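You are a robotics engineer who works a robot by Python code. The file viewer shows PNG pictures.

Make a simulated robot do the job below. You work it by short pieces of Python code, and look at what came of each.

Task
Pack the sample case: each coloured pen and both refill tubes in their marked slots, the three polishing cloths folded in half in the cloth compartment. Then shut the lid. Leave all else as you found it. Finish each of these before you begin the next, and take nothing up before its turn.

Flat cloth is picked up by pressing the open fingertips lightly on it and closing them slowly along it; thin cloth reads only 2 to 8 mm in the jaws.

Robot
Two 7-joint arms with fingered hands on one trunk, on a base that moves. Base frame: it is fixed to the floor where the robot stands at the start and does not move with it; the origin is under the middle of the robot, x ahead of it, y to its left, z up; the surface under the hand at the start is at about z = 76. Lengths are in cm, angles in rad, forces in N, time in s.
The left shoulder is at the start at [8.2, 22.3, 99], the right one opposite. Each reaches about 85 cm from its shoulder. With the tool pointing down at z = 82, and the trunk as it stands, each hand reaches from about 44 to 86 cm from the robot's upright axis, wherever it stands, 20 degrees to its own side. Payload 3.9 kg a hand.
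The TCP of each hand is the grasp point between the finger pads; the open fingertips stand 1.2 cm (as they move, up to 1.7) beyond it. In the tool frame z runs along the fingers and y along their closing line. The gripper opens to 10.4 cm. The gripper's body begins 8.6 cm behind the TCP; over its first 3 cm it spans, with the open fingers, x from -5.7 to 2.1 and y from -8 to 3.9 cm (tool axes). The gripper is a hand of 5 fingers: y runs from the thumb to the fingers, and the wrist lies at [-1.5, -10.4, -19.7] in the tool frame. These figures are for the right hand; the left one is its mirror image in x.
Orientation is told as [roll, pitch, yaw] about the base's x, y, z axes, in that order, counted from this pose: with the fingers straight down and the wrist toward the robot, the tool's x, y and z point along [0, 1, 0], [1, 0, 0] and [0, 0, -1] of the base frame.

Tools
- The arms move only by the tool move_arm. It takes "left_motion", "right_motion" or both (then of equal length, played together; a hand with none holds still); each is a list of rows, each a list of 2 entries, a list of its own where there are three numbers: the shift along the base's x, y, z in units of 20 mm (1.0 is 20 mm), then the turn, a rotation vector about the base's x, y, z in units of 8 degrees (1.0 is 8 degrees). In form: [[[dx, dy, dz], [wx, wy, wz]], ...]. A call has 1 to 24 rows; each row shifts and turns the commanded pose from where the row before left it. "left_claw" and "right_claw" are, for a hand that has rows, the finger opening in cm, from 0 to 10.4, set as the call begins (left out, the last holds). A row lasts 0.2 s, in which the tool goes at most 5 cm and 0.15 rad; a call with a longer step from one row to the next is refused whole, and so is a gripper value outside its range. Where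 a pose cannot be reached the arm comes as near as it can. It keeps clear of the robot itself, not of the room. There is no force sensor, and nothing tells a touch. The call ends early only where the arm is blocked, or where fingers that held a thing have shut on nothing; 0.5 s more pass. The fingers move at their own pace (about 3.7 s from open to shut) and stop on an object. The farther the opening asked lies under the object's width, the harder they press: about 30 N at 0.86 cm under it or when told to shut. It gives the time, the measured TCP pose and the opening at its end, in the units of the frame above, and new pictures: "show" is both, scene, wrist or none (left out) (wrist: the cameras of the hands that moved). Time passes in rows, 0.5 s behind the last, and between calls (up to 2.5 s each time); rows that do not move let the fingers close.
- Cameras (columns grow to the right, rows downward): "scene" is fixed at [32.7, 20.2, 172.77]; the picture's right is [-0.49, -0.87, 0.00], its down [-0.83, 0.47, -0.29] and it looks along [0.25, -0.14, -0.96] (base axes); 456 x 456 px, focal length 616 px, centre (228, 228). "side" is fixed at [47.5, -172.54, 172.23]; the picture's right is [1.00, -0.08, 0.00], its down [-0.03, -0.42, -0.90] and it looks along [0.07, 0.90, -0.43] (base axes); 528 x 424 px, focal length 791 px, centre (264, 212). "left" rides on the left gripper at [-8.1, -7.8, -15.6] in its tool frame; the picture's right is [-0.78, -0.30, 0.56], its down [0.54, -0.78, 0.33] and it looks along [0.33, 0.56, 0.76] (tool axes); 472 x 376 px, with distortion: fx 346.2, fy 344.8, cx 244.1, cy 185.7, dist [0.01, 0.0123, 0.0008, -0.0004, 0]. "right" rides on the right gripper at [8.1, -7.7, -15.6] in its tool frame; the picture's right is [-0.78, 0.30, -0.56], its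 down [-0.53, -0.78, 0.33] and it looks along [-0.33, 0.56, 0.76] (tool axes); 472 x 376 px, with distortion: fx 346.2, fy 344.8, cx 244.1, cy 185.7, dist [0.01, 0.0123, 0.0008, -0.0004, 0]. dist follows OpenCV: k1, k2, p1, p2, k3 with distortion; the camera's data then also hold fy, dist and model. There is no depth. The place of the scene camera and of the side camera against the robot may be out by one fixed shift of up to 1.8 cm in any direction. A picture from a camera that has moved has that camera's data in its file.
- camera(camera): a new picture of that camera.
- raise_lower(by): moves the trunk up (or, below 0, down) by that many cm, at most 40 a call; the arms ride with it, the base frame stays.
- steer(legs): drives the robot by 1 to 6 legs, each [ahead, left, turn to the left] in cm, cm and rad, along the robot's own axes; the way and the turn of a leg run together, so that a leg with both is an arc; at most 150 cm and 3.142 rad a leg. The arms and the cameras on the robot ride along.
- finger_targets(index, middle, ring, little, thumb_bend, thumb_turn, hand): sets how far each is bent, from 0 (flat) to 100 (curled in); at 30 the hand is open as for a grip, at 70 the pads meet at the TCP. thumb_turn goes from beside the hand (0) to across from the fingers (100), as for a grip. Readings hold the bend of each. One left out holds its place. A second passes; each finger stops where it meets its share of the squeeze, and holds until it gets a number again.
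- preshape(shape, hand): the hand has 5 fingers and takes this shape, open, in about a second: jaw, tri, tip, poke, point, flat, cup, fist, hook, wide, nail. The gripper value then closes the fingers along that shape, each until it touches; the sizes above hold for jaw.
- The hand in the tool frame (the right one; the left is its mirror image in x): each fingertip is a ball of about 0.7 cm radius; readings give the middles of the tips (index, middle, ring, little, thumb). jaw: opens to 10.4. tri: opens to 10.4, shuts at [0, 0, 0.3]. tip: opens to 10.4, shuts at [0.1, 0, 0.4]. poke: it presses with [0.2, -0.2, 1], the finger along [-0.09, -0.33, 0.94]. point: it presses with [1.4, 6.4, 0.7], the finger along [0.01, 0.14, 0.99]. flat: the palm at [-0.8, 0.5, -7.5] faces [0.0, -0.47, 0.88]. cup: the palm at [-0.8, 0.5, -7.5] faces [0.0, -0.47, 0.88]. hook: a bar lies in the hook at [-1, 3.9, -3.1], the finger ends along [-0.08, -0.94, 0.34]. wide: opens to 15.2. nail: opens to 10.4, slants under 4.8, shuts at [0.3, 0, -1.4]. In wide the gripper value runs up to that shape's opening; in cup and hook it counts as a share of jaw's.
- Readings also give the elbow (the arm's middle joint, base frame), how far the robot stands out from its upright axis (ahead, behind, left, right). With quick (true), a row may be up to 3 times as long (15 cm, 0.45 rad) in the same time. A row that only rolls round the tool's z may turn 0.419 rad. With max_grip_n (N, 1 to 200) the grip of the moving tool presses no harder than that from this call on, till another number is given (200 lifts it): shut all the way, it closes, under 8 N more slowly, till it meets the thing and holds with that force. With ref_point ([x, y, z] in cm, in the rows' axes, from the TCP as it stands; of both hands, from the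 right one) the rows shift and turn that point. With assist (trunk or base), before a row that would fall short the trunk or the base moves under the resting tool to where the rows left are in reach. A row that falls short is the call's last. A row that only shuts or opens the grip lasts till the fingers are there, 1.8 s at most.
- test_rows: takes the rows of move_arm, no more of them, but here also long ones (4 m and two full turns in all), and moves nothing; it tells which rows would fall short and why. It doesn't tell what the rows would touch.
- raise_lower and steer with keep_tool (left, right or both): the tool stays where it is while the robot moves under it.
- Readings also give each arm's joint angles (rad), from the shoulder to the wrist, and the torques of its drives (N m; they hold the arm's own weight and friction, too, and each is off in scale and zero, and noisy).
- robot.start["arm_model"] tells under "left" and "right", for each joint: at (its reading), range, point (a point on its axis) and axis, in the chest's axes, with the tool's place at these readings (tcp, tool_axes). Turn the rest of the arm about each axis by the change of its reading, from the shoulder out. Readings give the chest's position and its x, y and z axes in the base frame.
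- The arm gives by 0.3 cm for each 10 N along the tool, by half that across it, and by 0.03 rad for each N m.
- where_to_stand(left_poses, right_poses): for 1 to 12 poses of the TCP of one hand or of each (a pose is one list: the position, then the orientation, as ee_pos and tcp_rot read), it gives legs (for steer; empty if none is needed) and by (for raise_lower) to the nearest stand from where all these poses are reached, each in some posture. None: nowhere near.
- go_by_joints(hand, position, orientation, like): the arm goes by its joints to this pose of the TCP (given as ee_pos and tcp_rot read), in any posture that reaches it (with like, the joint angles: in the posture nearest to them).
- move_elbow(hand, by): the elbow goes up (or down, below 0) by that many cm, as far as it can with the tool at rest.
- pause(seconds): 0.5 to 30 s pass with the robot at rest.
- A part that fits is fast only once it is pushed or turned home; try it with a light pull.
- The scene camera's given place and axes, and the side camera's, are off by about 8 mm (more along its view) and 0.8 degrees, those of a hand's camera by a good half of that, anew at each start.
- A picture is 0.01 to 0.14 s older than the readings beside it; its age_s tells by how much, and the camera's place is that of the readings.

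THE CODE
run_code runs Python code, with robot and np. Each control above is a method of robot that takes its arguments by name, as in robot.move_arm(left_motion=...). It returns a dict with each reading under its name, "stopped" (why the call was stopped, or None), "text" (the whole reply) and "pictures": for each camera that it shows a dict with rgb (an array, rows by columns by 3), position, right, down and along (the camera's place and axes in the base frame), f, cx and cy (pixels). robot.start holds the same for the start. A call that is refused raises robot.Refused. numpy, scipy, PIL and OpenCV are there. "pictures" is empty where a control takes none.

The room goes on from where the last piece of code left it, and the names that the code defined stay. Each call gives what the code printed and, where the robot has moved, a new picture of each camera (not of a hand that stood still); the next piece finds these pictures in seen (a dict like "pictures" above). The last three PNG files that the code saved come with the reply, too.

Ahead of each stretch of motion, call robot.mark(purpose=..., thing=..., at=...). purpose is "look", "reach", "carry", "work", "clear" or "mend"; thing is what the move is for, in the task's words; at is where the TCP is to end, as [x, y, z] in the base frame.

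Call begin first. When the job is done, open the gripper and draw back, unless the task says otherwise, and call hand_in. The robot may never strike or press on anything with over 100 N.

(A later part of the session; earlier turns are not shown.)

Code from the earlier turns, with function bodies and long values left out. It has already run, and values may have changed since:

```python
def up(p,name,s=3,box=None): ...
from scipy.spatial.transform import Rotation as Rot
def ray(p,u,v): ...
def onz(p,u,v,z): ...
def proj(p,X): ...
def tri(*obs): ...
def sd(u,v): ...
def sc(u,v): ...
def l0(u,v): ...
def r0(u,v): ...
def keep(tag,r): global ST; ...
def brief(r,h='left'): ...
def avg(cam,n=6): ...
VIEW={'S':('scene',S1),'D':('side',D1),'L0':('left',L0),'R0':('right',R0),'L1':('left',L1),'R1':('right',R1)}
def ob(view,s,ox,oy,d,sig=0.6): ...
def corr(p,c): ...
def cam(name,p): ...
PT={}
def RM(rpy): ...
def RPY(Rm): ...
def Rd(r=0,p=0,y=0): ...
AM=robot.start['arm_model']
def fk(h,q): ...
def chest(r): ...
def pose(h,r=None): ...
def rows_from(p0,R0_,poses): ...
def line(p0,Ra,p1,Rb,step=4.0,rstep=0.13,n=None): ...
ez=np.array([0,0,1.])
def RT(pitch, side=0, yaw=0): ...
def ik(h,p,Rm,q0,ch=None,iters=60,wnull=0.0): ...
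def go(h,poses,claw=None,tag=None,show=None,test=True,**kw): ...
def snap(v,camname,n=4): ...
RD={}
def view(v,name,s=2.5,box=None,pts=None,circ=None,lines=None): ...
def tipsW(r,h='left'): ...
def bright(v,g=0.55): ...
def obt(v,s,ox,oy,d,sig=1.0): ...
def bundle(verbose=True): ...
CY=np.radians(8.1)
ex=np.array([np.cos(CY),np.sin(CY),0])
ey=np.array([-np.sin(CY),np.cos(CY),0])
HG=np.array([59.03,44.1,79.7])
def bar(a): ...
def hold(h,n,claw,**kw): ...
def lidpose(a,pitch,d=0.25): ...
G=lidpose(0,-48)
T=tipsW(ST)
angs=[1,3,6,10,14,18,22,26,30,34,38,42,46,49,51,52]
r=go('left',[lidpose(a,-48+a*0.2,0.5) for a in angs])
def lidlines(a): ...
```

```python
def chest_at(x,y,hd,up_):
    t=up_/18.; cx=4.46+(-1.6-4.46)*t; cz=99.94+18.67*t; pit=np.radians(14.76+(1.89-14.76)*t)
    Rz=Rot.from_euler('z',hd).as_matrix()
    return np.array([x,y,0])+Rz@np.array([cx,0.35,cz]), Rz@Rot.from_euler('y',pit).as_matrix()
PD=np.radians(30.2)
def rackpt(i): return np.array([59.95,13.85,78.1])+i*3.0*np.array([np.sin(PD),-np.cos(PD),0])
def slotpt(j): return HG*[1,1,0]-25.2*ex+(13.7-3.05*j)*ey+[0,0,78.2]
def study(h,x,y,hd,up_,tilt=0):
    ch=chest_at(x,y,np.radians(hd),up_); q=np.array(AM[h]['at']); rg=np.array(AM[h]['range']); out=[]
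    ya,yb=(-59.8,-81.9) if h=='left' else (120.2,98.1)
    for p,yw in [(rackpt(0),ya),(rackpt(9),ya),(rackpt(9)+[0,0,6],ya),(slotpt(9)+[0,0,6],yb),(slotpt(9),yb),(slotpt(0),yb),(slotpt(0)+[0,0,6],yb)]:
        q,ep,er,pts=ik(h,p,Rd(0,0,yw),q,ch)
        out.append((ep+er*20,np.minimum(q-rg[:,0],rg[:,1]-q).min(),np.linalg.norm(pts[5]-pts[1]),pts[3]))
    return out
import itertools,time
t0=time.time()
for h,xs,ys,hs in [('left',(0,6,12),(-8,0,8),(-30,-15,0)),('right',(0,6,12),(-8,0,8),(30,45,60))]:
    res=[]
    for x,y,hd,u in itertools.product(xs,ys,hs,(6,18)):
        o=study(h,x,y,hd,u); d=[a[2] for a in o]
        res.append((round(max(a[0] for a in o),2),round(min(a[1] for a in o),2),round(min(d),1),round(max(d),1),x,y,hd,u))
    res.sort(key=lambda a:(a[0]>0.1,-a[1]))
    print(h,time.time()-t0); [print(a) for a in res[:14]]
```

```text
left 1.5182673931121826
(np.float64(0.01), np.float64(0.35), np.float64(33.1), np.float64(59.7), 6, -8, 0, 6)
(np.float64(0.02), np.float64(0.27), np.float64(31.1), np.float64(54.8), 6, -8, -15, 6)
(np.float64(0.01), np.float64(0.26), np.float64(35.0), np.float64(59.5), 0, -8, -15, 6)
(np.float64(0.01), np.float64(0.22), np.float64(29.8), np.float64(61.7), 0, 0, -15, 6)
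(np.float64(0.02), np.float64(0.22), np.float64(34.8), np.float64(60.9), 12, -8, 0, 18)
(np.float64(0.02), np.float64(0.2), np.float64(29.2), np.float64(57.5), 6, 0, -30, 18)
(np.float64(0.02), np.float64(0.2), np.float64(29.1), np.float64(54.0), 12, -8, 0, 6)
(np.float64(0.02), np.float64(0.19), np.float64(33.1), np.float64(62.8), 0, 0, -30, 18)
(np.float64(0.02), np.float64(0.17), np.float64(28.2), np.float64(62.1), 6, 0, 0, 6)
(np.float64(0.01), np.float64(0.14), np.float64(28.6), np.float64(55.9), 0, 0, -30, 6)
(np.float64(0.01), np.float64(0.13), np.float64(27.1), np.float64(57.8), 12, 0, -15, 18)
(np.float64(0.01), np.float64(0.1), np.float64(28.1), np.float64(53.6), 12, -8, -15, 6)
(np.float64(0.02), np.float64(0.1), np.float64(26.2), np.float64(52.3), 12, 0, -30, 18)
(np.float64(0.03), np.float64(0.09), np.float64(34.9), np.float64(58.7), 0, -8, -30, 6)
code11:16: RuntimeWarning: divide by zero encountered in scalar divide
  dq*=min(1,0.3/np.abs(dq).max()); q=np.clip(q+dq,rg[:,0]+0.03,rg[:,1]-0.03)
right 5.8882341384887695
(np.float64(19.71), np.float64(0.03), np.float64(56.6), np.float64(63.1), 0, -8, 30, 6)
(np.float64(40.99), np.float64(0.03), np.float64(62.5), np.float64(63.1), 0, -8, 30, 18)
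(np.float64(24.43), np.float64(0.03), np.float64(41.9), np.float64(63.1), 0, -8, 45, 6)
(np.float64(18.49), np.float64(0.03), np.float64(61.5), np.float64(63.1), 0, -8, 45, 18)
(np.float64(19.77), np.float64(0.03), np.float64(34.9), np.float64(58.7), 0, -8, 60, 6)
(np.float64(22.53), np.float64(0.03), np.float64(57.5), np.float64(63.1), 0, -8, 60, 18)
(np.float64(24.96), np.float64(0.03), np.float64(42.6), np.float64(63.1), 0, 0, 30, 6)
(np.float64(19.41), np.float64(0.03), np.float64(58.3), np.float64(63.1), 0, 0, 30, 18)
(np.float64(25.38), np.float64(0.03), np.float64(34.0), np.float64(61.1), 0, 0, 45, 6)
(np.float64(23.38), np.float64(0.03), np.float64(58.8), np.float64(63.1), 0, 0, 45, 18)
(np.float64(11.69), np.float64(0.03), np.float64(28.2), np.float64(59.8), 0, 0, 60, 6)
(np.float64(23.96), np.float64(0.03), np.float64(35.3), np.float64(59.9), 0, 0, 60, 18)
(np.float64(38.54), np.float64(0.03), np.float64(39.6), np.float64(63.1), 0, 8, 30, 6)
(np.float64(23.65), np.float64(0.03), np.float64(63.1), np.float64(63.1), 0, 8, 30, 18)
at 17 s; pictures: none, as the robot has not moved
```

```python
rg=np.array(AM['left']['range']); q=np.array(ST['left_joint angles'])
for a,pt in [(60,-35),(68,-32),(74,-30)]:
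    q,ep,er,pts=ik('left',*lidpose(a,pt,0.5),q,chest(ST)); print(a,q,round(ep,2),round(np.linalg.norm(pts[5]-pts[1]),1))
for t in np.linspace(0,1,6):
    ch=chest_at(-21.1+t*29,20.7-t*28.7,0.157-t*0.24,18)
    q,ep,er,pts=ik('left',*lidpose(74,-30,0.5),q,ch); print(round(t,1),q,round(ep,2),round(np.linalg.norm(pts[5]-pts[1]),1),pts[3])
for a,pt in [(85,-25),(95,-25),(105,-25),(112,-25)]:
    q,ep,er,pts=ik('left',*lidpose(a,pt,0.5),q,ch); print(a,q,round(ep,2),round(np.linalg.norm(pts[5]-pts[1]),1),pts[3])
for cfg in [(8,-8,-5,8),(8,-8,-5,12),(10,-10,-5,12),(12,-10,-8,18),(10,-8,-5,4),(10,-12,0,10)]:
    print(cfg,[(round(a[0],2),round(a[1],2),round(a[2]),a[3].round(0).tolist()) for a in study('left',*cfg)])
```

```text
60 [ 1.34  0.54 -1.15  1.72  0.28 -1.24  1.11] 0.01 44.1
68 [ 1.43  0.45 -1.14  1.47  0.4  -1.16  0.99] 0.01 49.4
74 [ 1.5   0.36 -1.14  1.25  0.49 -1.09  0.89] 0.0 53.5
0.0 [ 1.5   0.35 -1.14  1.24  0.49 -1.09  0.88] 0.0 53.6 [  6.87  57.81 116.31]
0.2 [ 1.44  0.67 -1.09  1.59  0.54 -1.17  0.91] 0.0 47.0 [  8.69  59.46 115.04]
0.4 [ 1.37  0.99 -1.02  1.85  0.64 -1.17  0.91] 0.0 41.1 [  8.75  59.5  114.98]
0.6 [ 1.28  1.34 -0.95  2.03  0.78 -1.06  0.91] 0.0 36.7 [  6.69  57.8  116.74]
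0.8 [ 1.2   1.74 -0.96  2.13  0.94 -0.81  0.88] 0.0 34.1 [  2.88  52.96 121.12]
1.0 [ 1.16  2.13 -1.07  2.14  1.21 -0.48  0.68] 0.0 33.8 [  0.33  44.18 126.08]
85 [ 1.    1.86 -0.79  1.89  1.33 -0.71  0.53] 0.0 40.1 [  8.67  46.57 124.22]
95 [ 0.96  1.59 -0.62  1.68  1.23 -0.86  0.42] 0.0 45.0 [ 16.    46.95 119.49]
105 [ 1.03  1.31 -0.53  1.44  1.1  -0.97  0.25] 0.0 50.0 [ 23.37  44.94 114.85]
112 [ 1.12  1.16 -0.55  1.25  1.04 -0.96  0.14] 0.01 53.4 [ 27.58  42.79 113.48]
(8, -8, -5, 8) [(np.float64(0.0), np.float64(0.73), 43, [31.0, 41.0, 99.0]), (np.float64(0.0), np.float64(0.7), 57, [46.0, 19.0, 97.0]), (np.float64(0.01), np.float64(0.71), 56, [47.0, 20.0, 100.0]), (np.float64(0.01), np.float64(0.28), 31, [9.0, 45.0, 116.0]), (np.float64(0.01), np.float64(0.33), 33, [12.0, 46.0, 114.0]), (np.float64(0.0), np.float64(0.3), 54, [13.0, 46.0, 112.0]), (np.float64(0.01), np.float64(0.36), 53, [11.0, 46.0, 114.0])]
(8, -8, -5, 12) [(np.float64(0.01), np.float64(0.84), 45, [31.0, 40.0, 102.0]), (np.float64(0.0), np.float64(0.63), 59, [45.0, 17.0, 100.0]), (np.float64(0.01), np.float64(0.67), 58, [45.0, 18.0, 103.0]), (np.float64(0.0), np.float64(0.34), 33, [11.0, 46.0, 119.0]), (np.float64(0.01), np.float64(0.42), 35, [14.0, 47.0, 116.0]), (np.float64(0.01), np.float64(0.23), 55, [14.0, 47.0, 115.0]), (np.float64(0.01), np.float64(0.31), 54, [12.0, 47.0, 117.0])]
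(10, -10, -5, 12) [(np.float64(0.0), np.float64(0.78), 44, [31.0, 40.0, 103.0]), (np.float64(0.02), np.float64(0.74), 57, [46.0, 19.0, 99.0]), (np.float64(0.01), np.float64(0.77), 55, [46.0, 20.0, 102.0]), (np.float64(0.0), np.float64(0.35), 33, [11.0, 44.0, 120.0]), (np.float64(0.01), np.float64(0.42), 35, [14.0, 45.0, 118.0]), (np.float64(0.01), np.float64(0.2), 57, [16.0, 45.0, 114.0]), (np.float64(0.02), np.float64(0.31), 55, [13.0, 45.0, 116.0])]
(12, -10, -8, 18) [(np.float64(0.01), np.float64(0.85), 45, [32.0, 39.0, 109.0]), (np.float64(0.02), np.float64(0.77), 57, [46.0, 18.0, 104.0]), (np.float64(0.01), np.float64(0.83), 56, [47.0, 20.0, 107.0]), (np.float64(0.01), np.float64(0.41), 35, [15.0, 44.0, 125.0]), (np.float64(0.02), np.float64(0.47), 38, [19.0, 45.0, 122.0]), (np.float64(0.02), np.float64(0.03), 58, [20.0, 45.0, 117.0]), (np.float64(0.0), np.float64(0.38), 57, [15.0, 45.0, 119.0])]
(10, -8, -5, 4) [(np.float64(0.0), np.float64(0.57), 39, [33.0, 43.0, 96.0]), (np.float64(0.02), np.float64(0.78), 53, [49.0, 22.0, 93.0]), (np.float64(0.0), np.float64(0.78), 53, [50.0, 22.0, 96.0]), (np.float64(0.0), np.float64(0.2), 29, [8.0, 43.0, 114.0]), (np.float64(0.01), np.float64(0.22), 30, [10.0, 44.0, 112.0]), (np.float64(0.0), np.float64(0.38), 53, [12.0, 45.0, 109.0]), (np.float64(0.0), np.float64(0.34), 52, [10.0, 45.0, 111.0])]
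(10, -12, 0, 10) [(np.float64(0.0), np.float64(0.82), 45, [30.0, 38.0, 100.0]), (np.float64(0.02), np.float64(0.67), 57, [45.0, 18.0, 98.0]), (np.float64(0.01), np.float64(0.69), 56, [45.0, 18.0, 101.0]), (np.float64(0.0), np.float64(0.41), 35, [9.0, 42.0, 117.0]), (np.float64(0.01), np.float64(0.46), 36, [11.0, 43.0, 115.0]), (np.float64(0.0), np.float64(0.35), 58, [15.0, 43.0, 111.0]), (np.float64(0.01), np.float64(0.35), 57, [12.0, 43.0, 113.0])]
at 17 s; pictures: none, as the robot has not moved
```

```python
def leg_to(x,y,hd,r=None):
    x0,y0,h0=(r or ST)['robot x, y, heading']; th=hd-h0
    d=np.array([[np.cos(h0),np.sin(h0)],[-np.sin(h0),np.cos(h0)]])@np.array([x-x0,y-y0])
    if abs(th)>1e-6:
        V=np.array([[np.sin(th),-(1-np.cos(th))],[1-np.cos(th),np.sin(th)]])/th; d=np.linalg.solve(V,d)
    return [float(d[0]),float(d[1]),float(th)]
robot.mark(purpose='work',thing='the lid of the sample case',at=list(bar(74)))
r=go('left',[lidpose(a,-37.6+(a-52)*0.4,0.5) for a in [54,57,61,65,69,72,74]]); brief(r)
lg=leg_to(11,-8,np.radians(-6)); print(lg)
r=keep('steer2',robot.steer(legs=[lg],keep_tool='left')); brief(r); print(r['text'])
snap('D6','side'); view('D6','a.png',4.5,(100,20,350,260),lines=lidlines(74))
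```

```text
stopped None t 19.6 left [49.38, 42.62, 114.84] [-0.005, -0.504, 0.141] w 0.0 elbow [6.9, 57.8, 116.8] base [-21.12, 20.7, 0.157]
[31.448569662858752, -29.614168249664658, -0.2617197551196598]
stopped None t 28.6 left [49.22, 43.04, 114.83] [0.0, -0.508, 0.141] w 0.0 elbow [0.1, 42.2, 126.1] base [11.51, -7.65, -0.099]
clock: 28.6
left_ee_pos: [49.22, 43.04, 114.83]
left_tcp_rot: [0.0, -0.508, 0.141]
left_grip_width: 0.0
left_shape: tri
left_bend: [71.0, 71.0, 100.0, 100.0, 69.0, 100.0]
left_fingertips: [[-0.77, 0.49, 0.41], [0.91, 0.26, 0.32], [2.51, -0.57, -6.6], [3.7, -0.5, -7.0], [0.01, -0.54, 0.2]]
left_joint angles: [1.264, 2.264, -1.129, 2.201, 1.393, -0.483, 0.497]
left_joint torques: [0.95, 5.25, 9.38, -2.68, -0.26, 2.2, 0.14]
left_elbow: [0.1, 42.2, 126.1]
right_ee_pos: [59.39, -30.78, 113.19]
right_tcp_rot: [0.0, 0.005, -0.098]
right_grip_width: 10.36
right_shape: jaw
right_bend: [30.0, 30.0, 30.0, 30.0, 30.0, 97.0]
right_fingertips: [[0.6, 5.78, 0.25], [-1.1, 5.81, 0.41], [-2.83, 5.95, -0.02], [-4.32, 5.7, -1.87], [0.02, -5.93, 0.21]]
right_joint angles: [1.681, 0.803, -1.206, 1.894, -1.95, 1.635, -2.133]
right_joint torques: [15.21, 0.4, 7.71, -0.48, -0.69, -0.36, 0.01]
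right_elbow: [33.1, -54.6, 121.5]
trunk travel left (down, up): [-30.3, 8.8]
robot x, y, heading: [11.51, -7.65, -0.099]
stands out: [57.0, 36.0, 60.0, 52.0]
chest position: [9.62, -7.38, 118.9]
chest axes: [[0.9949, -0.0963, -0.0302], [0.0963, 0.9954, -0.0015], [0.0302, -0.0014, 0.9995]]
at 29 s; pictures: scene, right, left, side, a.png
```

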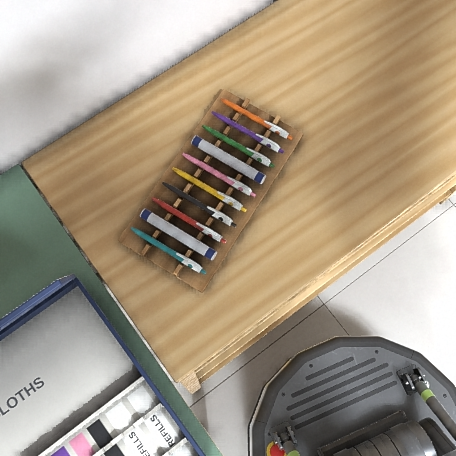

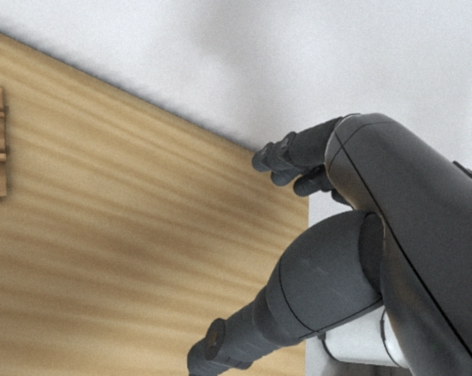

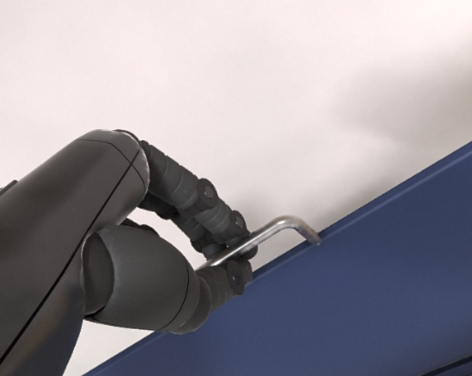

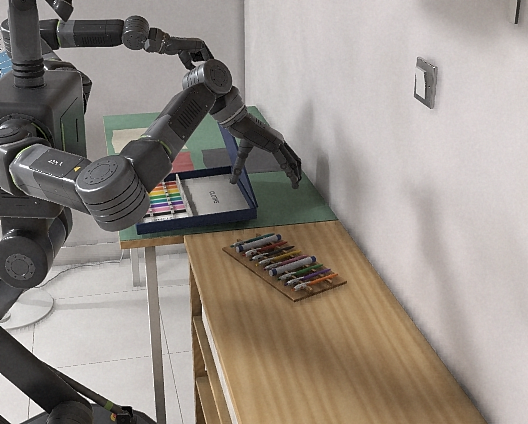

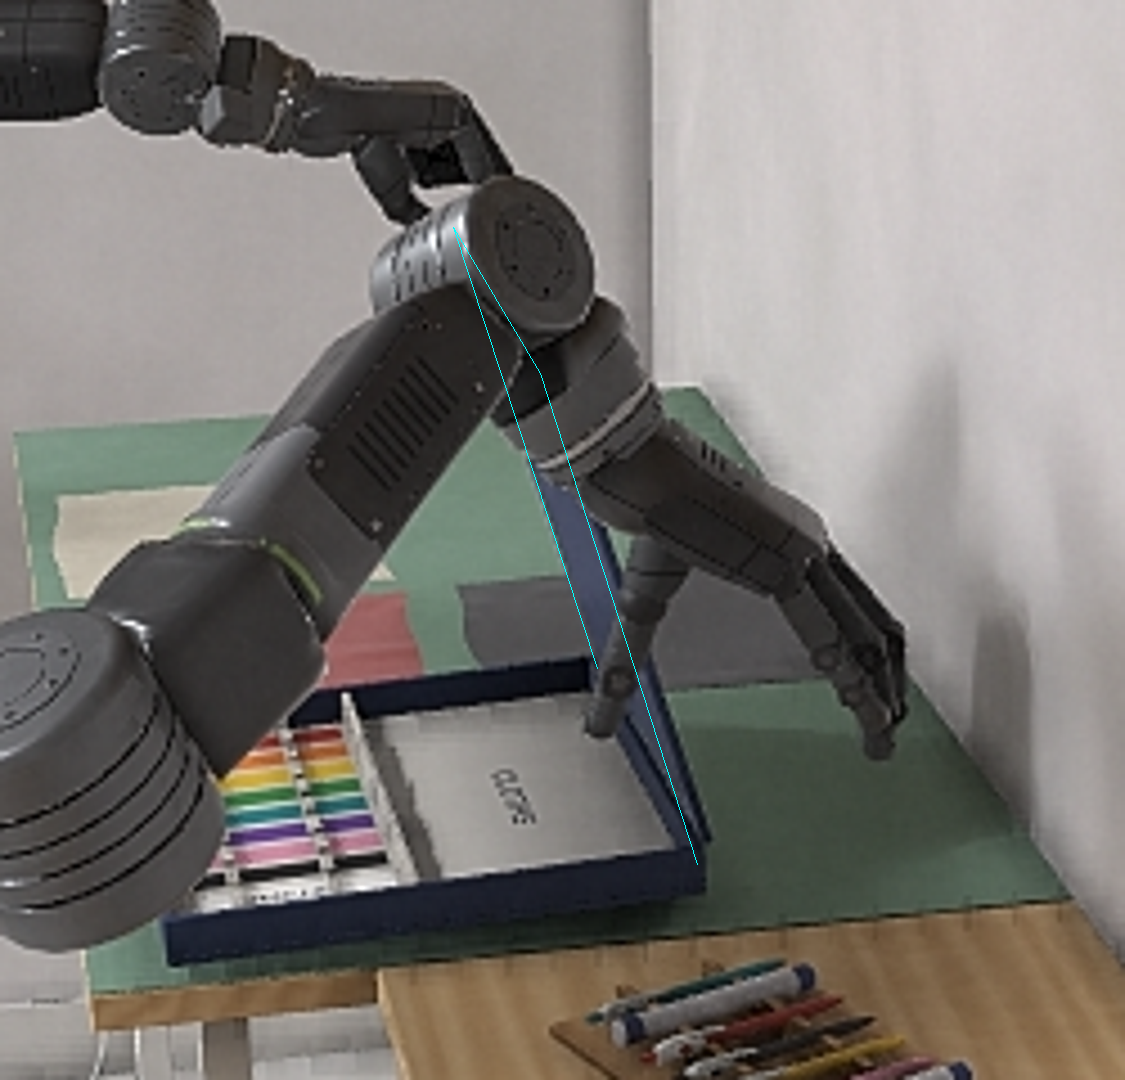

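```python
snap('S6','scene'); snap('L6','left')
def casebox(C=HG,cy=CY,z1=79.4,z0=76.0):
    e1=np.array([np.cos(cy),np.sin(cy),0]); e2=np.array([-np.sin(cy),np.cos(cy),0]); B=C*[1,1,0]
    cs=[B-16.9*e2,B+16.9*e2,B+16.9*e2-33.3*e1,B-16.9*e2-33.3*e1]
    return [[c+[0,0,z1] for c in cs+cs[:1]],[cs[0]+[0,0,z1],cs[0]+[0,0,z0],cs[3]+[0,0,z0],cs[3]+[0,0,z1]]]
view('S6','a.png',5,(0,255,230,456),lines=casebox())
view('D6','b.png',8,(120,150,270,255),lines=casebox())
view('L6','c.png',2.5,lines=lidlines(74)+[[bar(74)-3*ey,bar(74)+3*ey]])
```

```text
at 29 s; pictures: a.png, b.png, c.png
```

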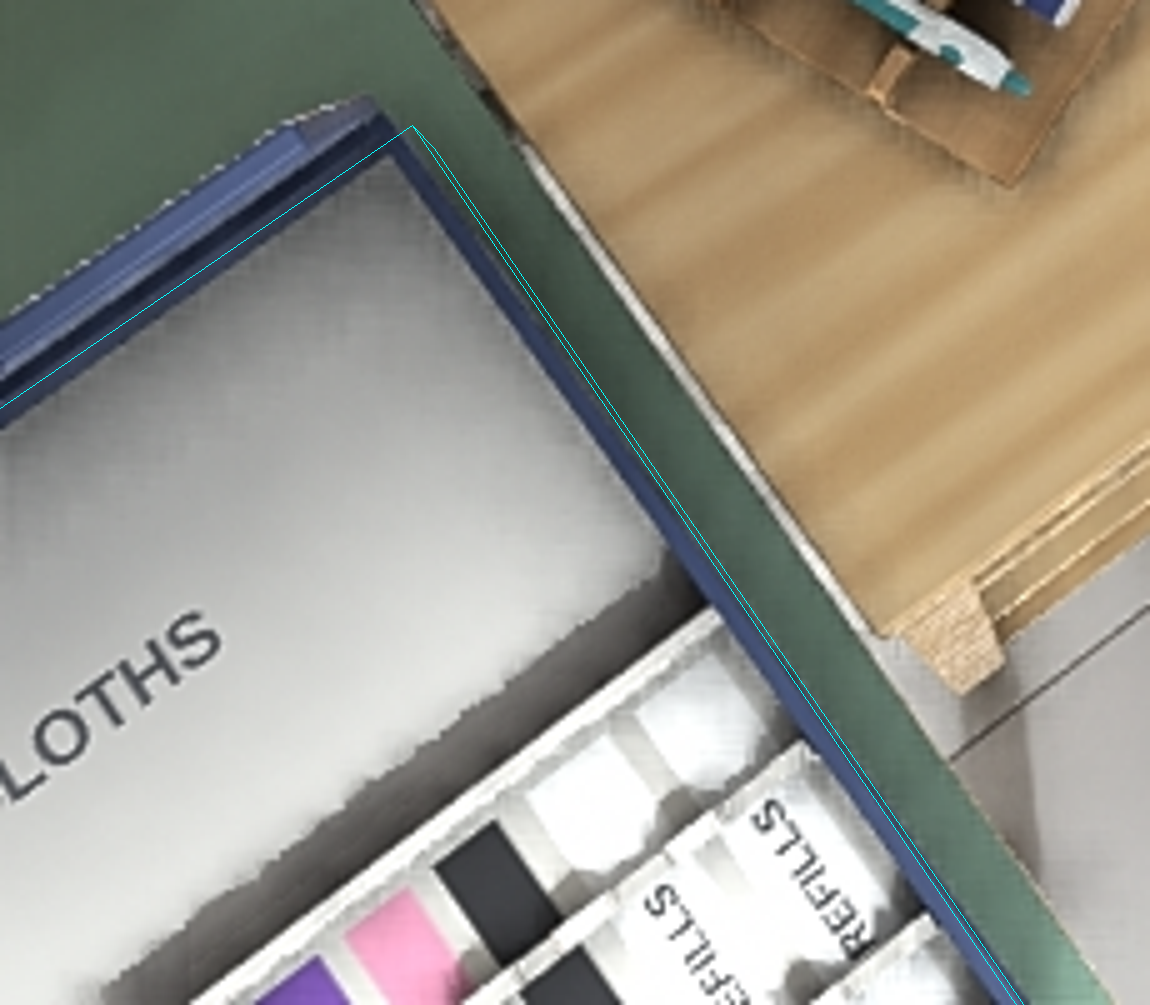

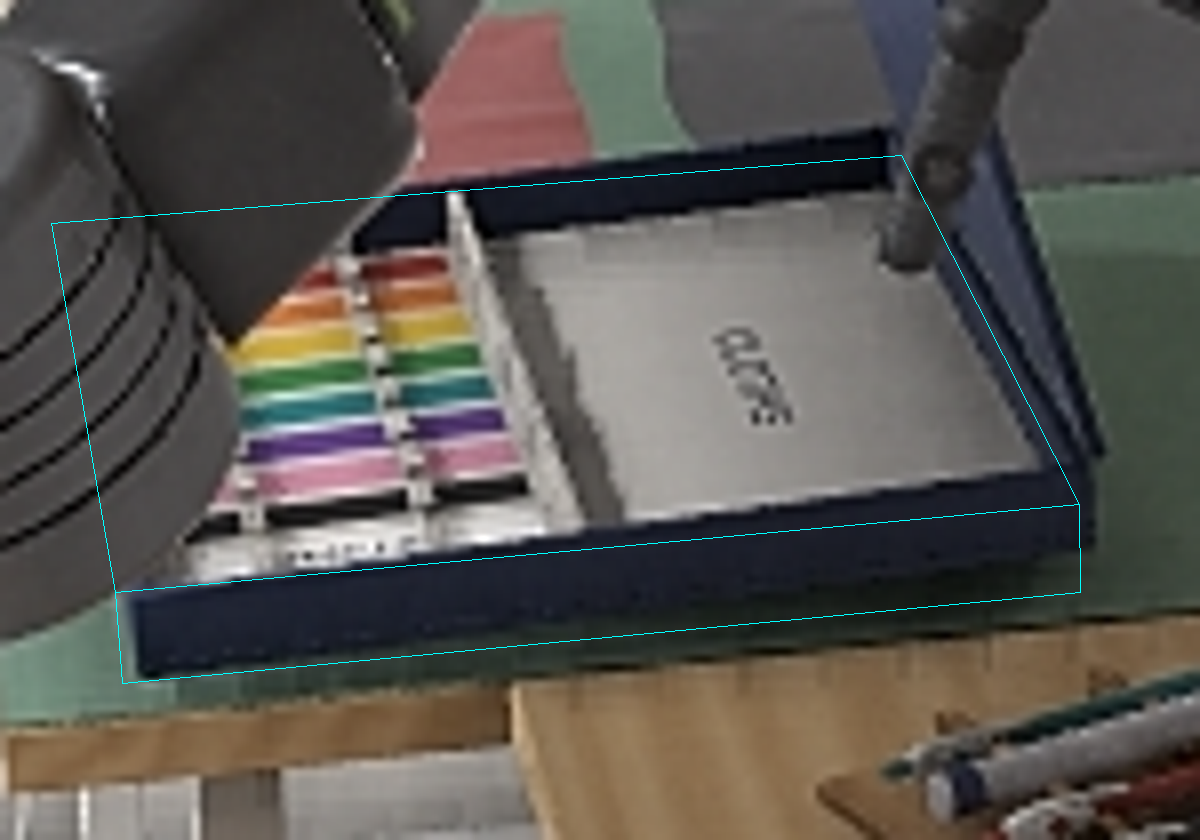

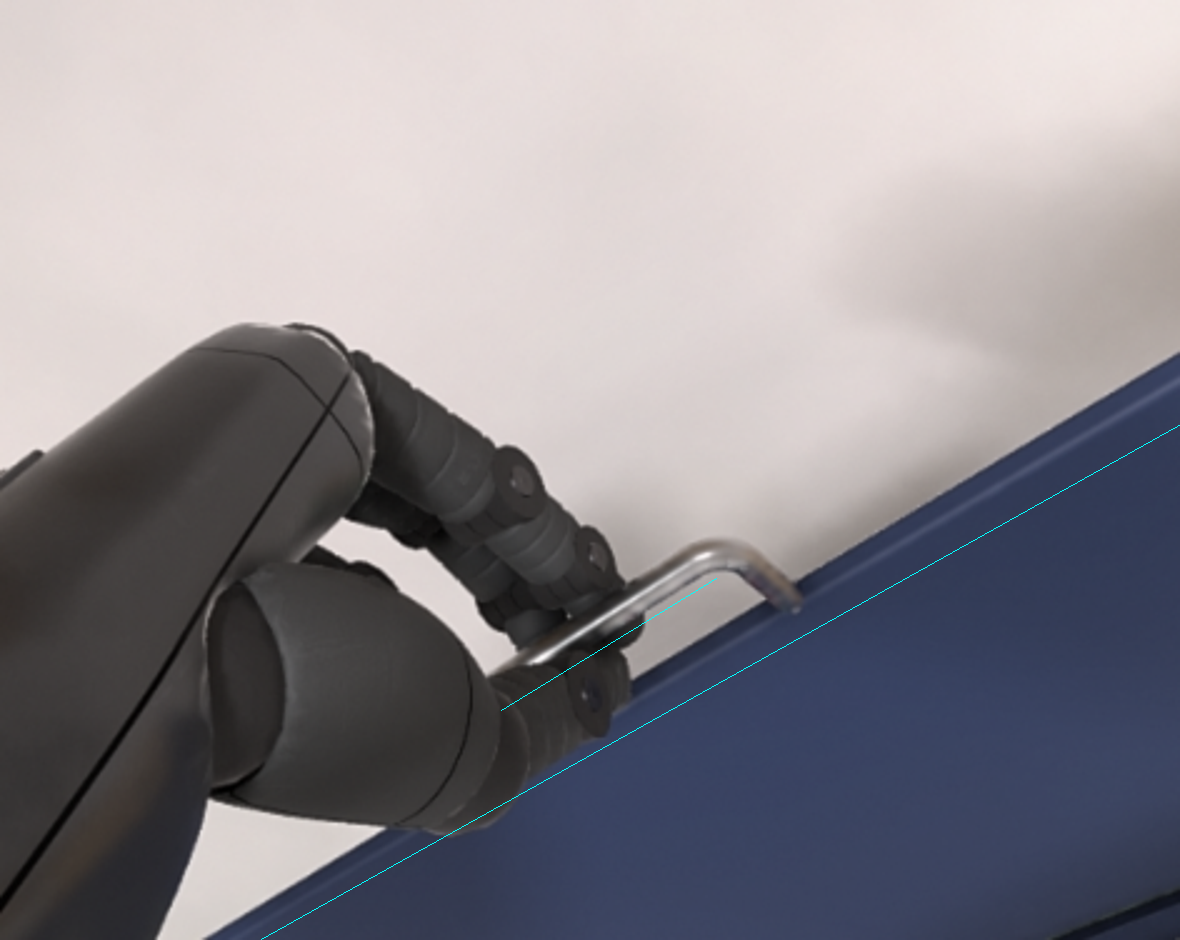

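```python
Sc=cam(*VIEW['S6']);Dc=cam(*VIEW['D6']);Lc=cam(*VIEW['L6'])
print('back right top',tri((Sc,378/5,255+112/5),(Dc,120+1094/8,150+460/8)),'was',HG-16.9*ey)
print('front right bottom',onz(Dc,120+138/8,150+679/8,76.0),'was',HG-16.9*ey-33.3*ex)
print('front right bottom before',onz(cam(*VIEW['D4']),100+246/7,150+594/7,76.0))
print('hinge outer lid corner',tri((Sc,369/5,255+96/5),(Dc,120+1103/8,150+452/8)))
p,Rm=pose('left')
# the bar in the tool frame: on the plane tool y=0
for uv in [(560,645),(680,567)]:
    o,d=ray(Lc,uv[0]/2.5,uv[1]/2.5); o=Rm.T@(o-p); d=Rm.T@d; print(o+d*(0-o[1])/d[1], o+d*(-0.2-o[1])/d[1])
print(lidpose(74,-29,0.5)[0],p)
```

```text
back right top (array([61.92, 27.98, 80.79]), [0.04, 0.04]) was [61.41 27.37 79.7 ]
front right bottom [28.94 22.95 76.  ] was [28.44 22.68 79.7 ]
front right bottom before [28.37 23.   76.  ]
hinge outer lid corner (array([62.31, 27.97, 81.11]), [0.04, 0.04])
[ 0.17  0.   -0.7 ] [-0.06 -0.2  -1.08]
[-3.06  0.   -0.81] [-3.2  -0.2  -1.18]
[ 49.45  42.74 114.18] [ 49.22  43.04 114.83]
at 29 s; pictures: none, as the robot has not moved
```

```python
HG=np.array([59.65,44.55,79.55])
robot.mark(purpose='work',thing='the lid of the sample case',at=list(bar(98)))
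poses=[(np.array([49.9,43.1,114.2]),RT(-29))]+[lidpose(a,-29+(a-74)*0.3,1.0) for a in [76,79,83,87,91,94,96.5,98]]
print([x[0] for x in poses])
r=go('left',poses); brief(r); print(r['left_fingertips'],r['left_joint torques'])
snap('S7','scene');snap('D7','side');snap('L7','left')
view('D7','a.png',4.5,(100,20,350,260),lines=lidlines(98)+casebox(HG))
view('L7','b.png',2.5,lines=lidlines(98)+[[bar(98)-3*ey,bar(98)+3*ey]])
view('S7','c.png',4,(0,200,230,456),lines=casebox(HG)+lidlines(98))
```

```text
[array([ 49.9,  43.1, 114.2]), array([ 51.52,  43.39, 113.91]), array([ 53.34,  43.65, 114.31]), array([ 55.8 ,  44.  , 114.69]), array([ 58.28,  44.36, 114.9 ]), array([ 60.77,  44.71, 114.93]), array([ 62.64,  44.98, 114.83]), array([ 64.19,  45.2 , 114.68]), array([ 65.11,  45.33, 114.55])]
stopped None t 30.9 left [65.11, 45.41, 114.48] [0.0, -0.375, 0.143] w 0.0 elbow [19.2, 46.9, 120.3] base [11.5, -7.64, -0.099]
[[-0.91, 0.3, 0.31], [1.01, 0.11, 0.24], [2.51, -0.57, -6.6], [3.7, -0.5, -7.0], [0.07, -0.52, 0.2]] [8.63, 6.81, 8.9, 0.71, -0.07, 2.04, 0.23]
at 31 s; pictures: scene, left, side, a.png, b.png, c.png
```

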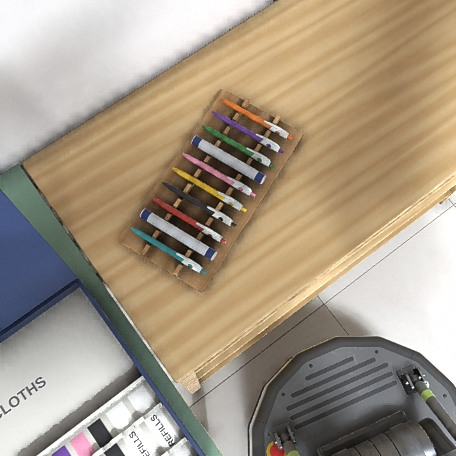

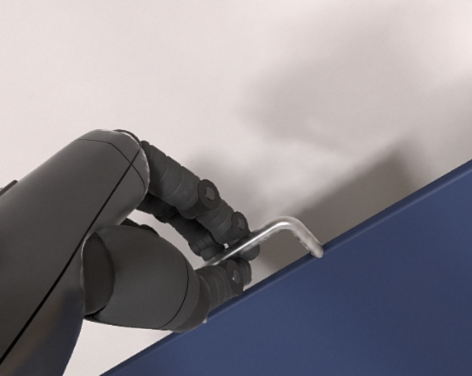

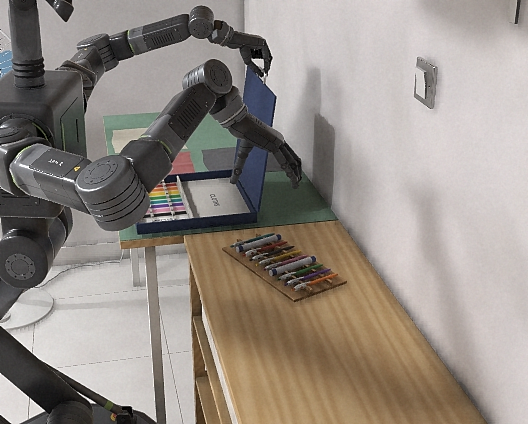

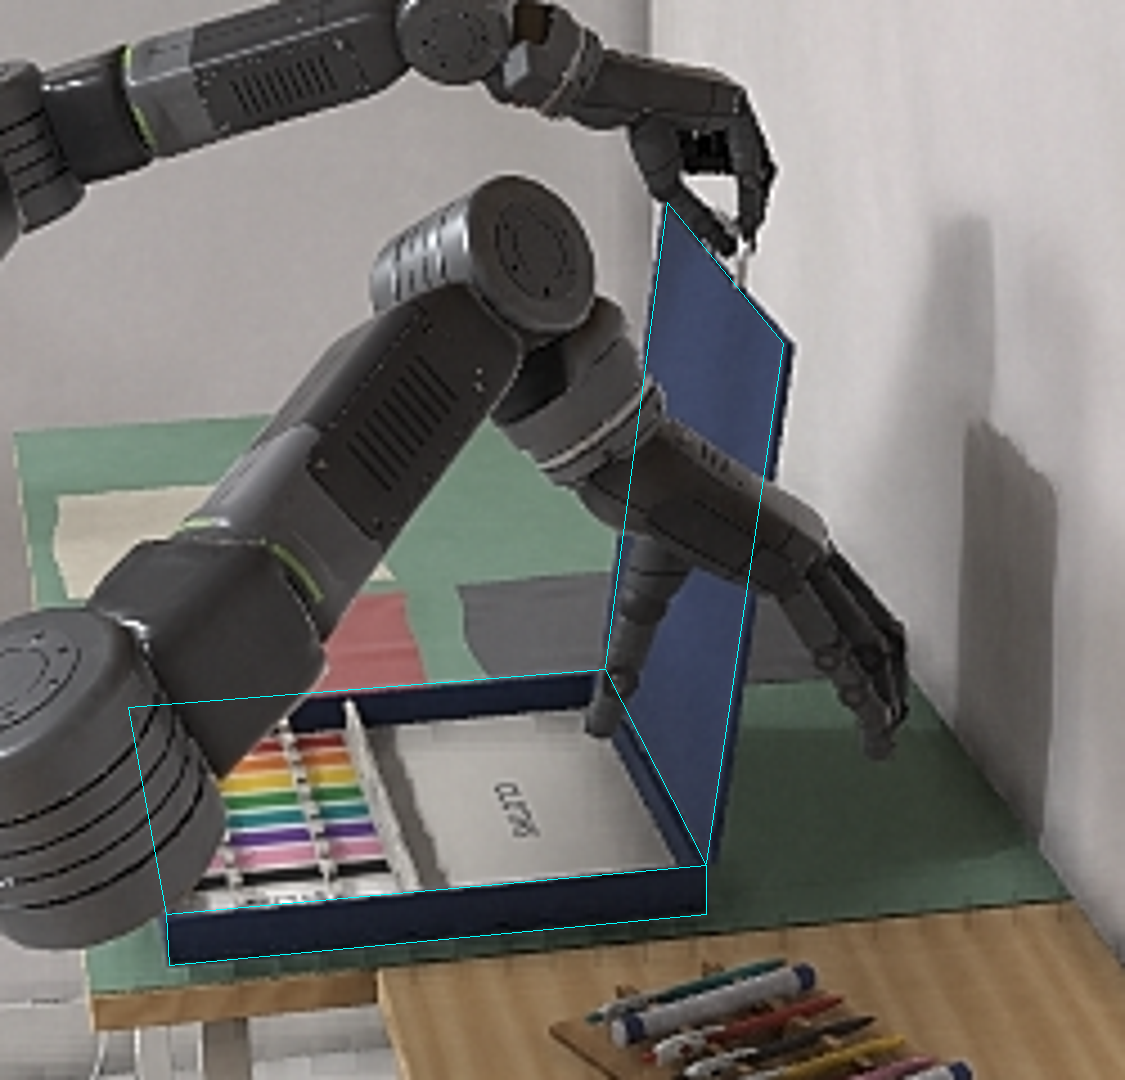

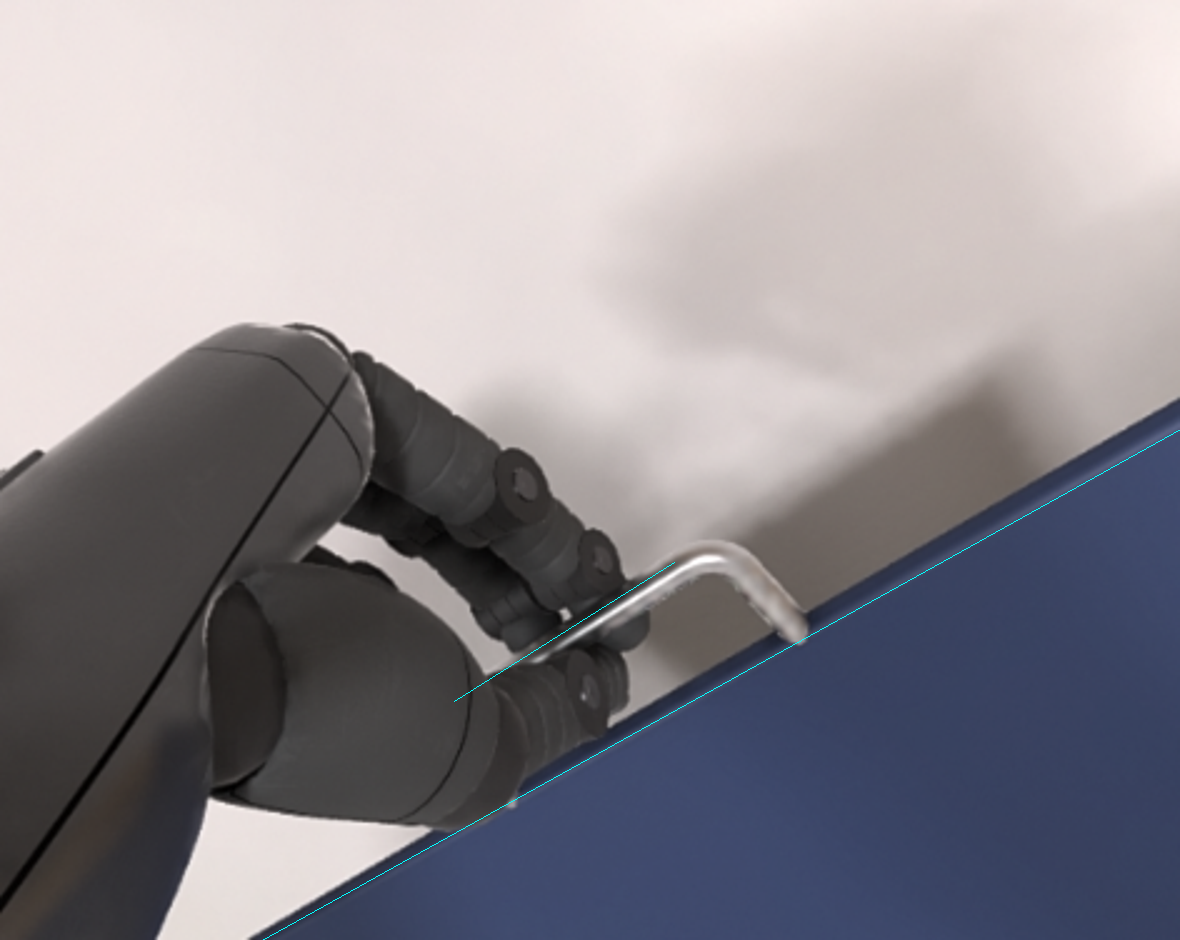

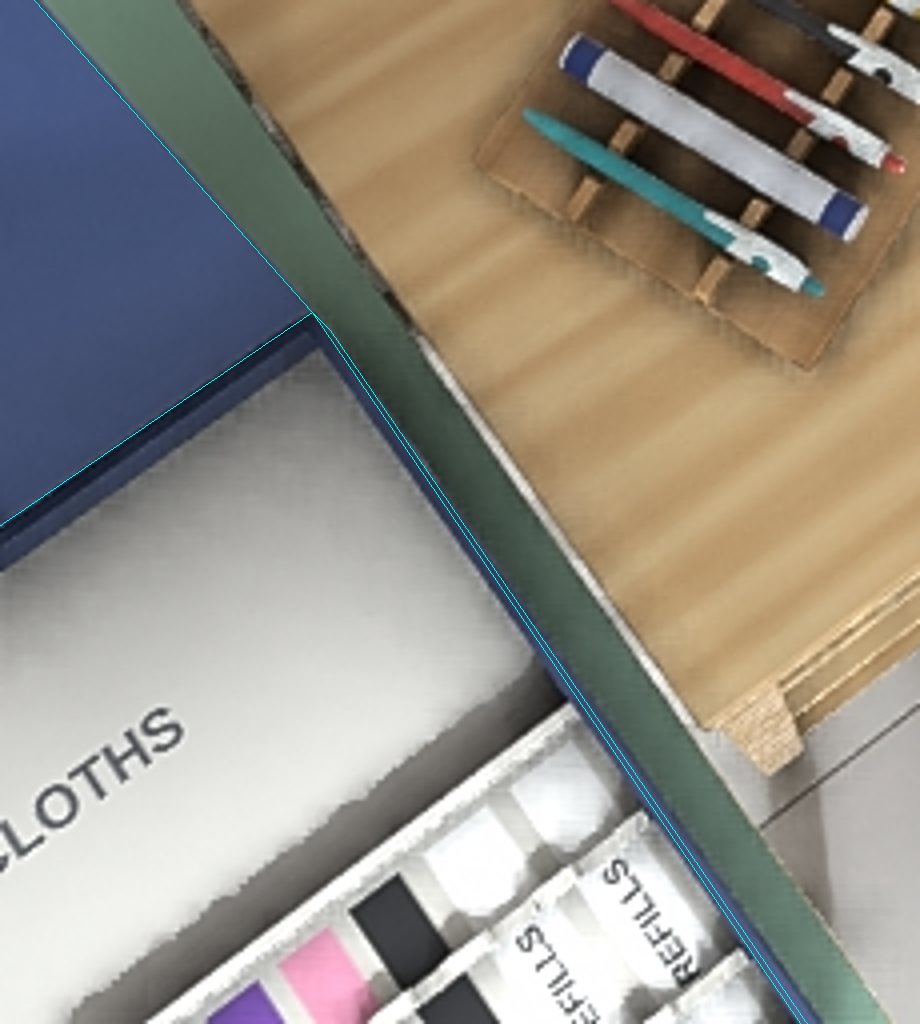

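```python
r=go('left',[lidpose(a,-21.5,1.0) for a in [98.3,98.6,99,99,99]],claw=2.4); brief(r); print(r['left_fingertips'])
snap('D8','side');snap('L8','left'); T=tipsW(ST)
view('D8','a.png',6,(180,20,330,240),lines=lidlines(100))
view('L8','b.png',3,(100,100,472,376),lines=lidlines(100)+[[bar(100)-3*ey,bar(100)+3*ey]],circ=[(T[i],0.7) for i in (0,1,4)])
```

```text
stopped None t 33.0 left [65.8, 45.16, 114.4] [0.002, -0.377, 0.14] w 2.45 elbow [19.9, 46.79, 119.9] base [11.5, -7.64, -0.099]
[[-0.81, 1.9, 0.38], [1.02, 1.93, 0.39], [2.49, -0.63, -5.48], [3.65, -0.84, -6.25], [0.0, -2.02, 0.3]]
at 33 s; pictures: scene, left, side, a.png, b.png
```

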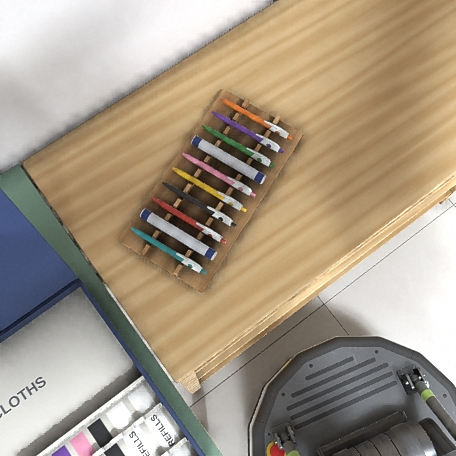

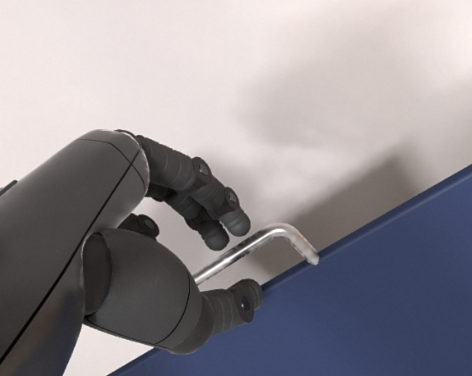

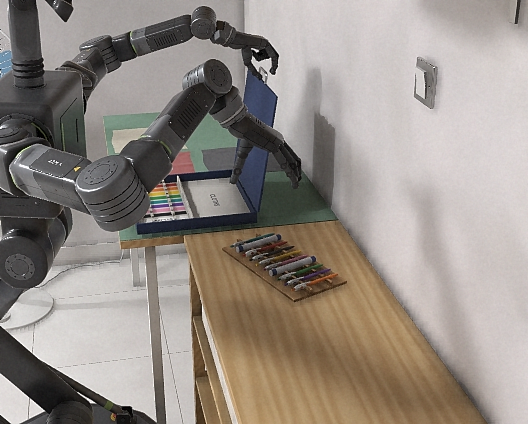

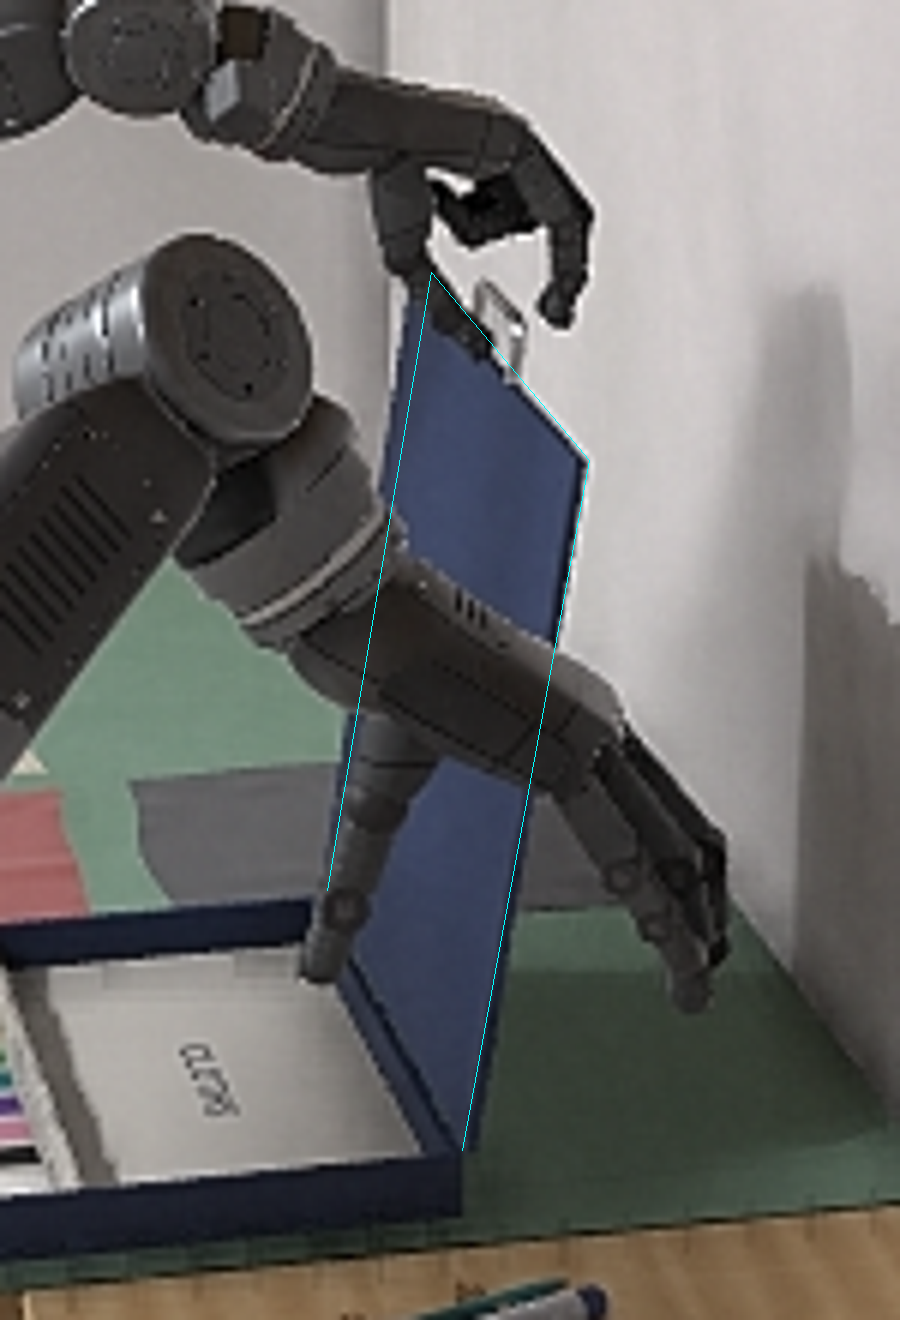

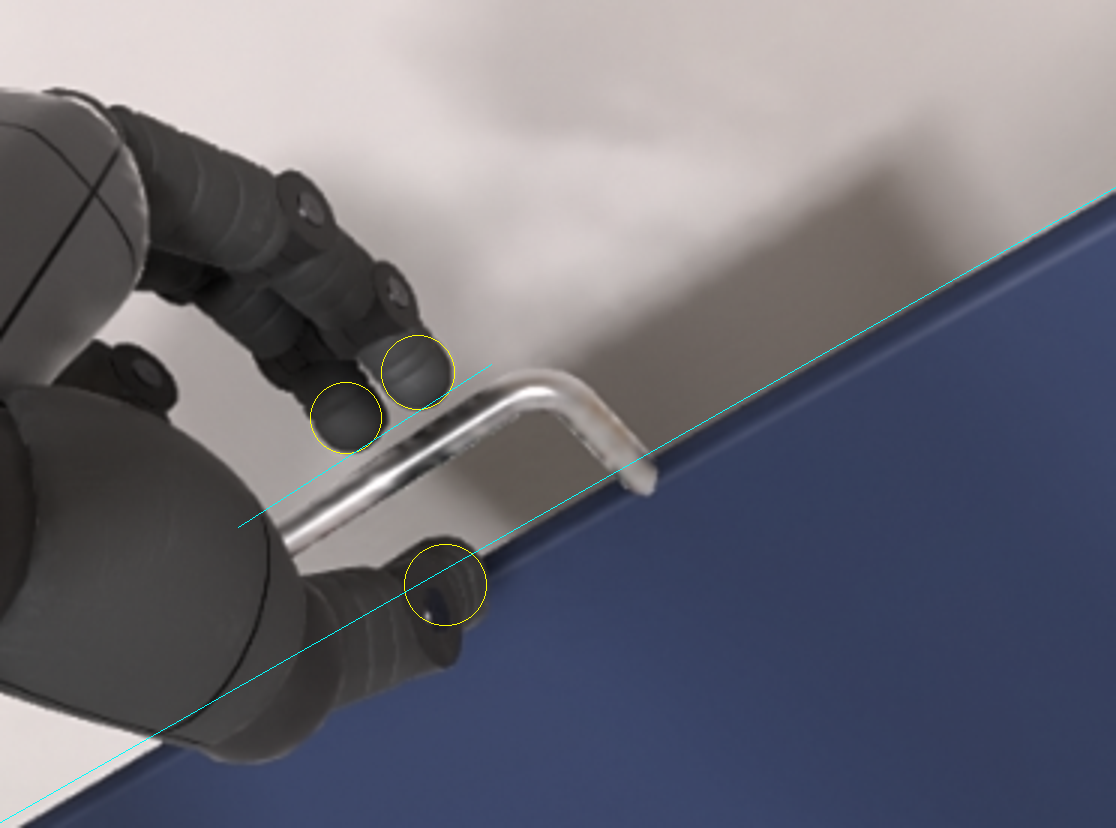

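```python
def tool_on_x(v,u,w,x):
    c=cam(*VIEW[v]); p,Rm=pose(VIEW[v][0],RD[v]); o,d=ray(c,u,w); o=Rm.T@(o-p); d=Rm.T@d; return o+d*(x-o[0])/d[0]
for x in (-1.45,-1.6):
    print('x',x)
    print('w2.45 DIP',tool_on_x('L8',100+394/3,100+291/3,x),'PIP',tool_on_x('L8',100+306/3,100+208/3,x-0.1),'thumb hub',tool_on_x('L8',100+432/3,100+612/3,x+0.75),RD['L8']['left_fingertips'][0],RD['L8']['left_fingertips'][4])
    print('w0 DIP',tool_on_x('L4',150+363/4,130+363/4,x-.1),'PIP',tool_on_x('L4',150+236/4,130+246/4,x-0.2),'thumb hub',tool_on_x('L4',150+351/4,130+584/4,x+0.75),RD['L4']['left_fingertips'][0],RD['L4']['left_fingertips'][4])
    print('w4 DIP',tool_on_x('L2',150+470/6,150+222/6,x),'PIP',tool_on_x('L2',150+293/6,150+76/6,x-0.1),'thumb hub',tool_on_x('L2',150+593/6,150+1008/6,x+0.75),RD['L2']['left_fingertips'][0],RD['L2']['left_fingertips'][4])
view(bright('D8',0.6),'a.png',16,(225,35,290,95))
view(bright('L8',0.5),'b.png',5,(120,120,330,376))
view('R0','c.png',6,(0,20,200,150))
```

```text
x -1.45
w2.45 DIP [-1.45  3.01 -0.71] PIP [-1.55  3.84 -3.06] thumb hub [-0.7  -2.98 -1.57] [-0.81, 1.9, 0.38] [0.0, -2.02, 0.3]
w0 DIP [-1.55  1.3  -0.79] PIP [-1.65  2.21 -3.22] thumb hub [-0.7  -1.57 -1.36] [-0.99, 0.56, 0.41] [-0.04, -0.76, 0.26]
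w4 DIP [-1.45  3.76 -0.67] PIP [-1.55  4.25 -3.19] thumb hub [-0.7  -3.61 -1.55] [-0.85, 2.74, 0.42] [0.0, -2.59, 0.35]
x -1.6
w2.45 DIP [-1.6   2.79 -1.01] PIP [-1.7   3.59 -3.31] thumb hub [-0.85 -3.07 -1.83] [-0.81, 1.9, 0.38] [0.0, -2.02, 0.3]
w0 DIP [-1.7   1.11 -1.09] PIP [-1.8   2.   -3.47] thumb hub [-0.85 -1.69 -1.62] [-0.99, 0.56, 0.41] [-0.04, -0.76, 0.26]
w4 DIP [-1.6   3.52 -0.97] PIP [-1.7   4.   -3.44] thumb hub [-0.85 -3.69 -1.8 ] [-0.85, 2.74, 0.42] [0.0, -2.59, 0.35]
at 33 s; pictures: a.png, b.png, c.png
```

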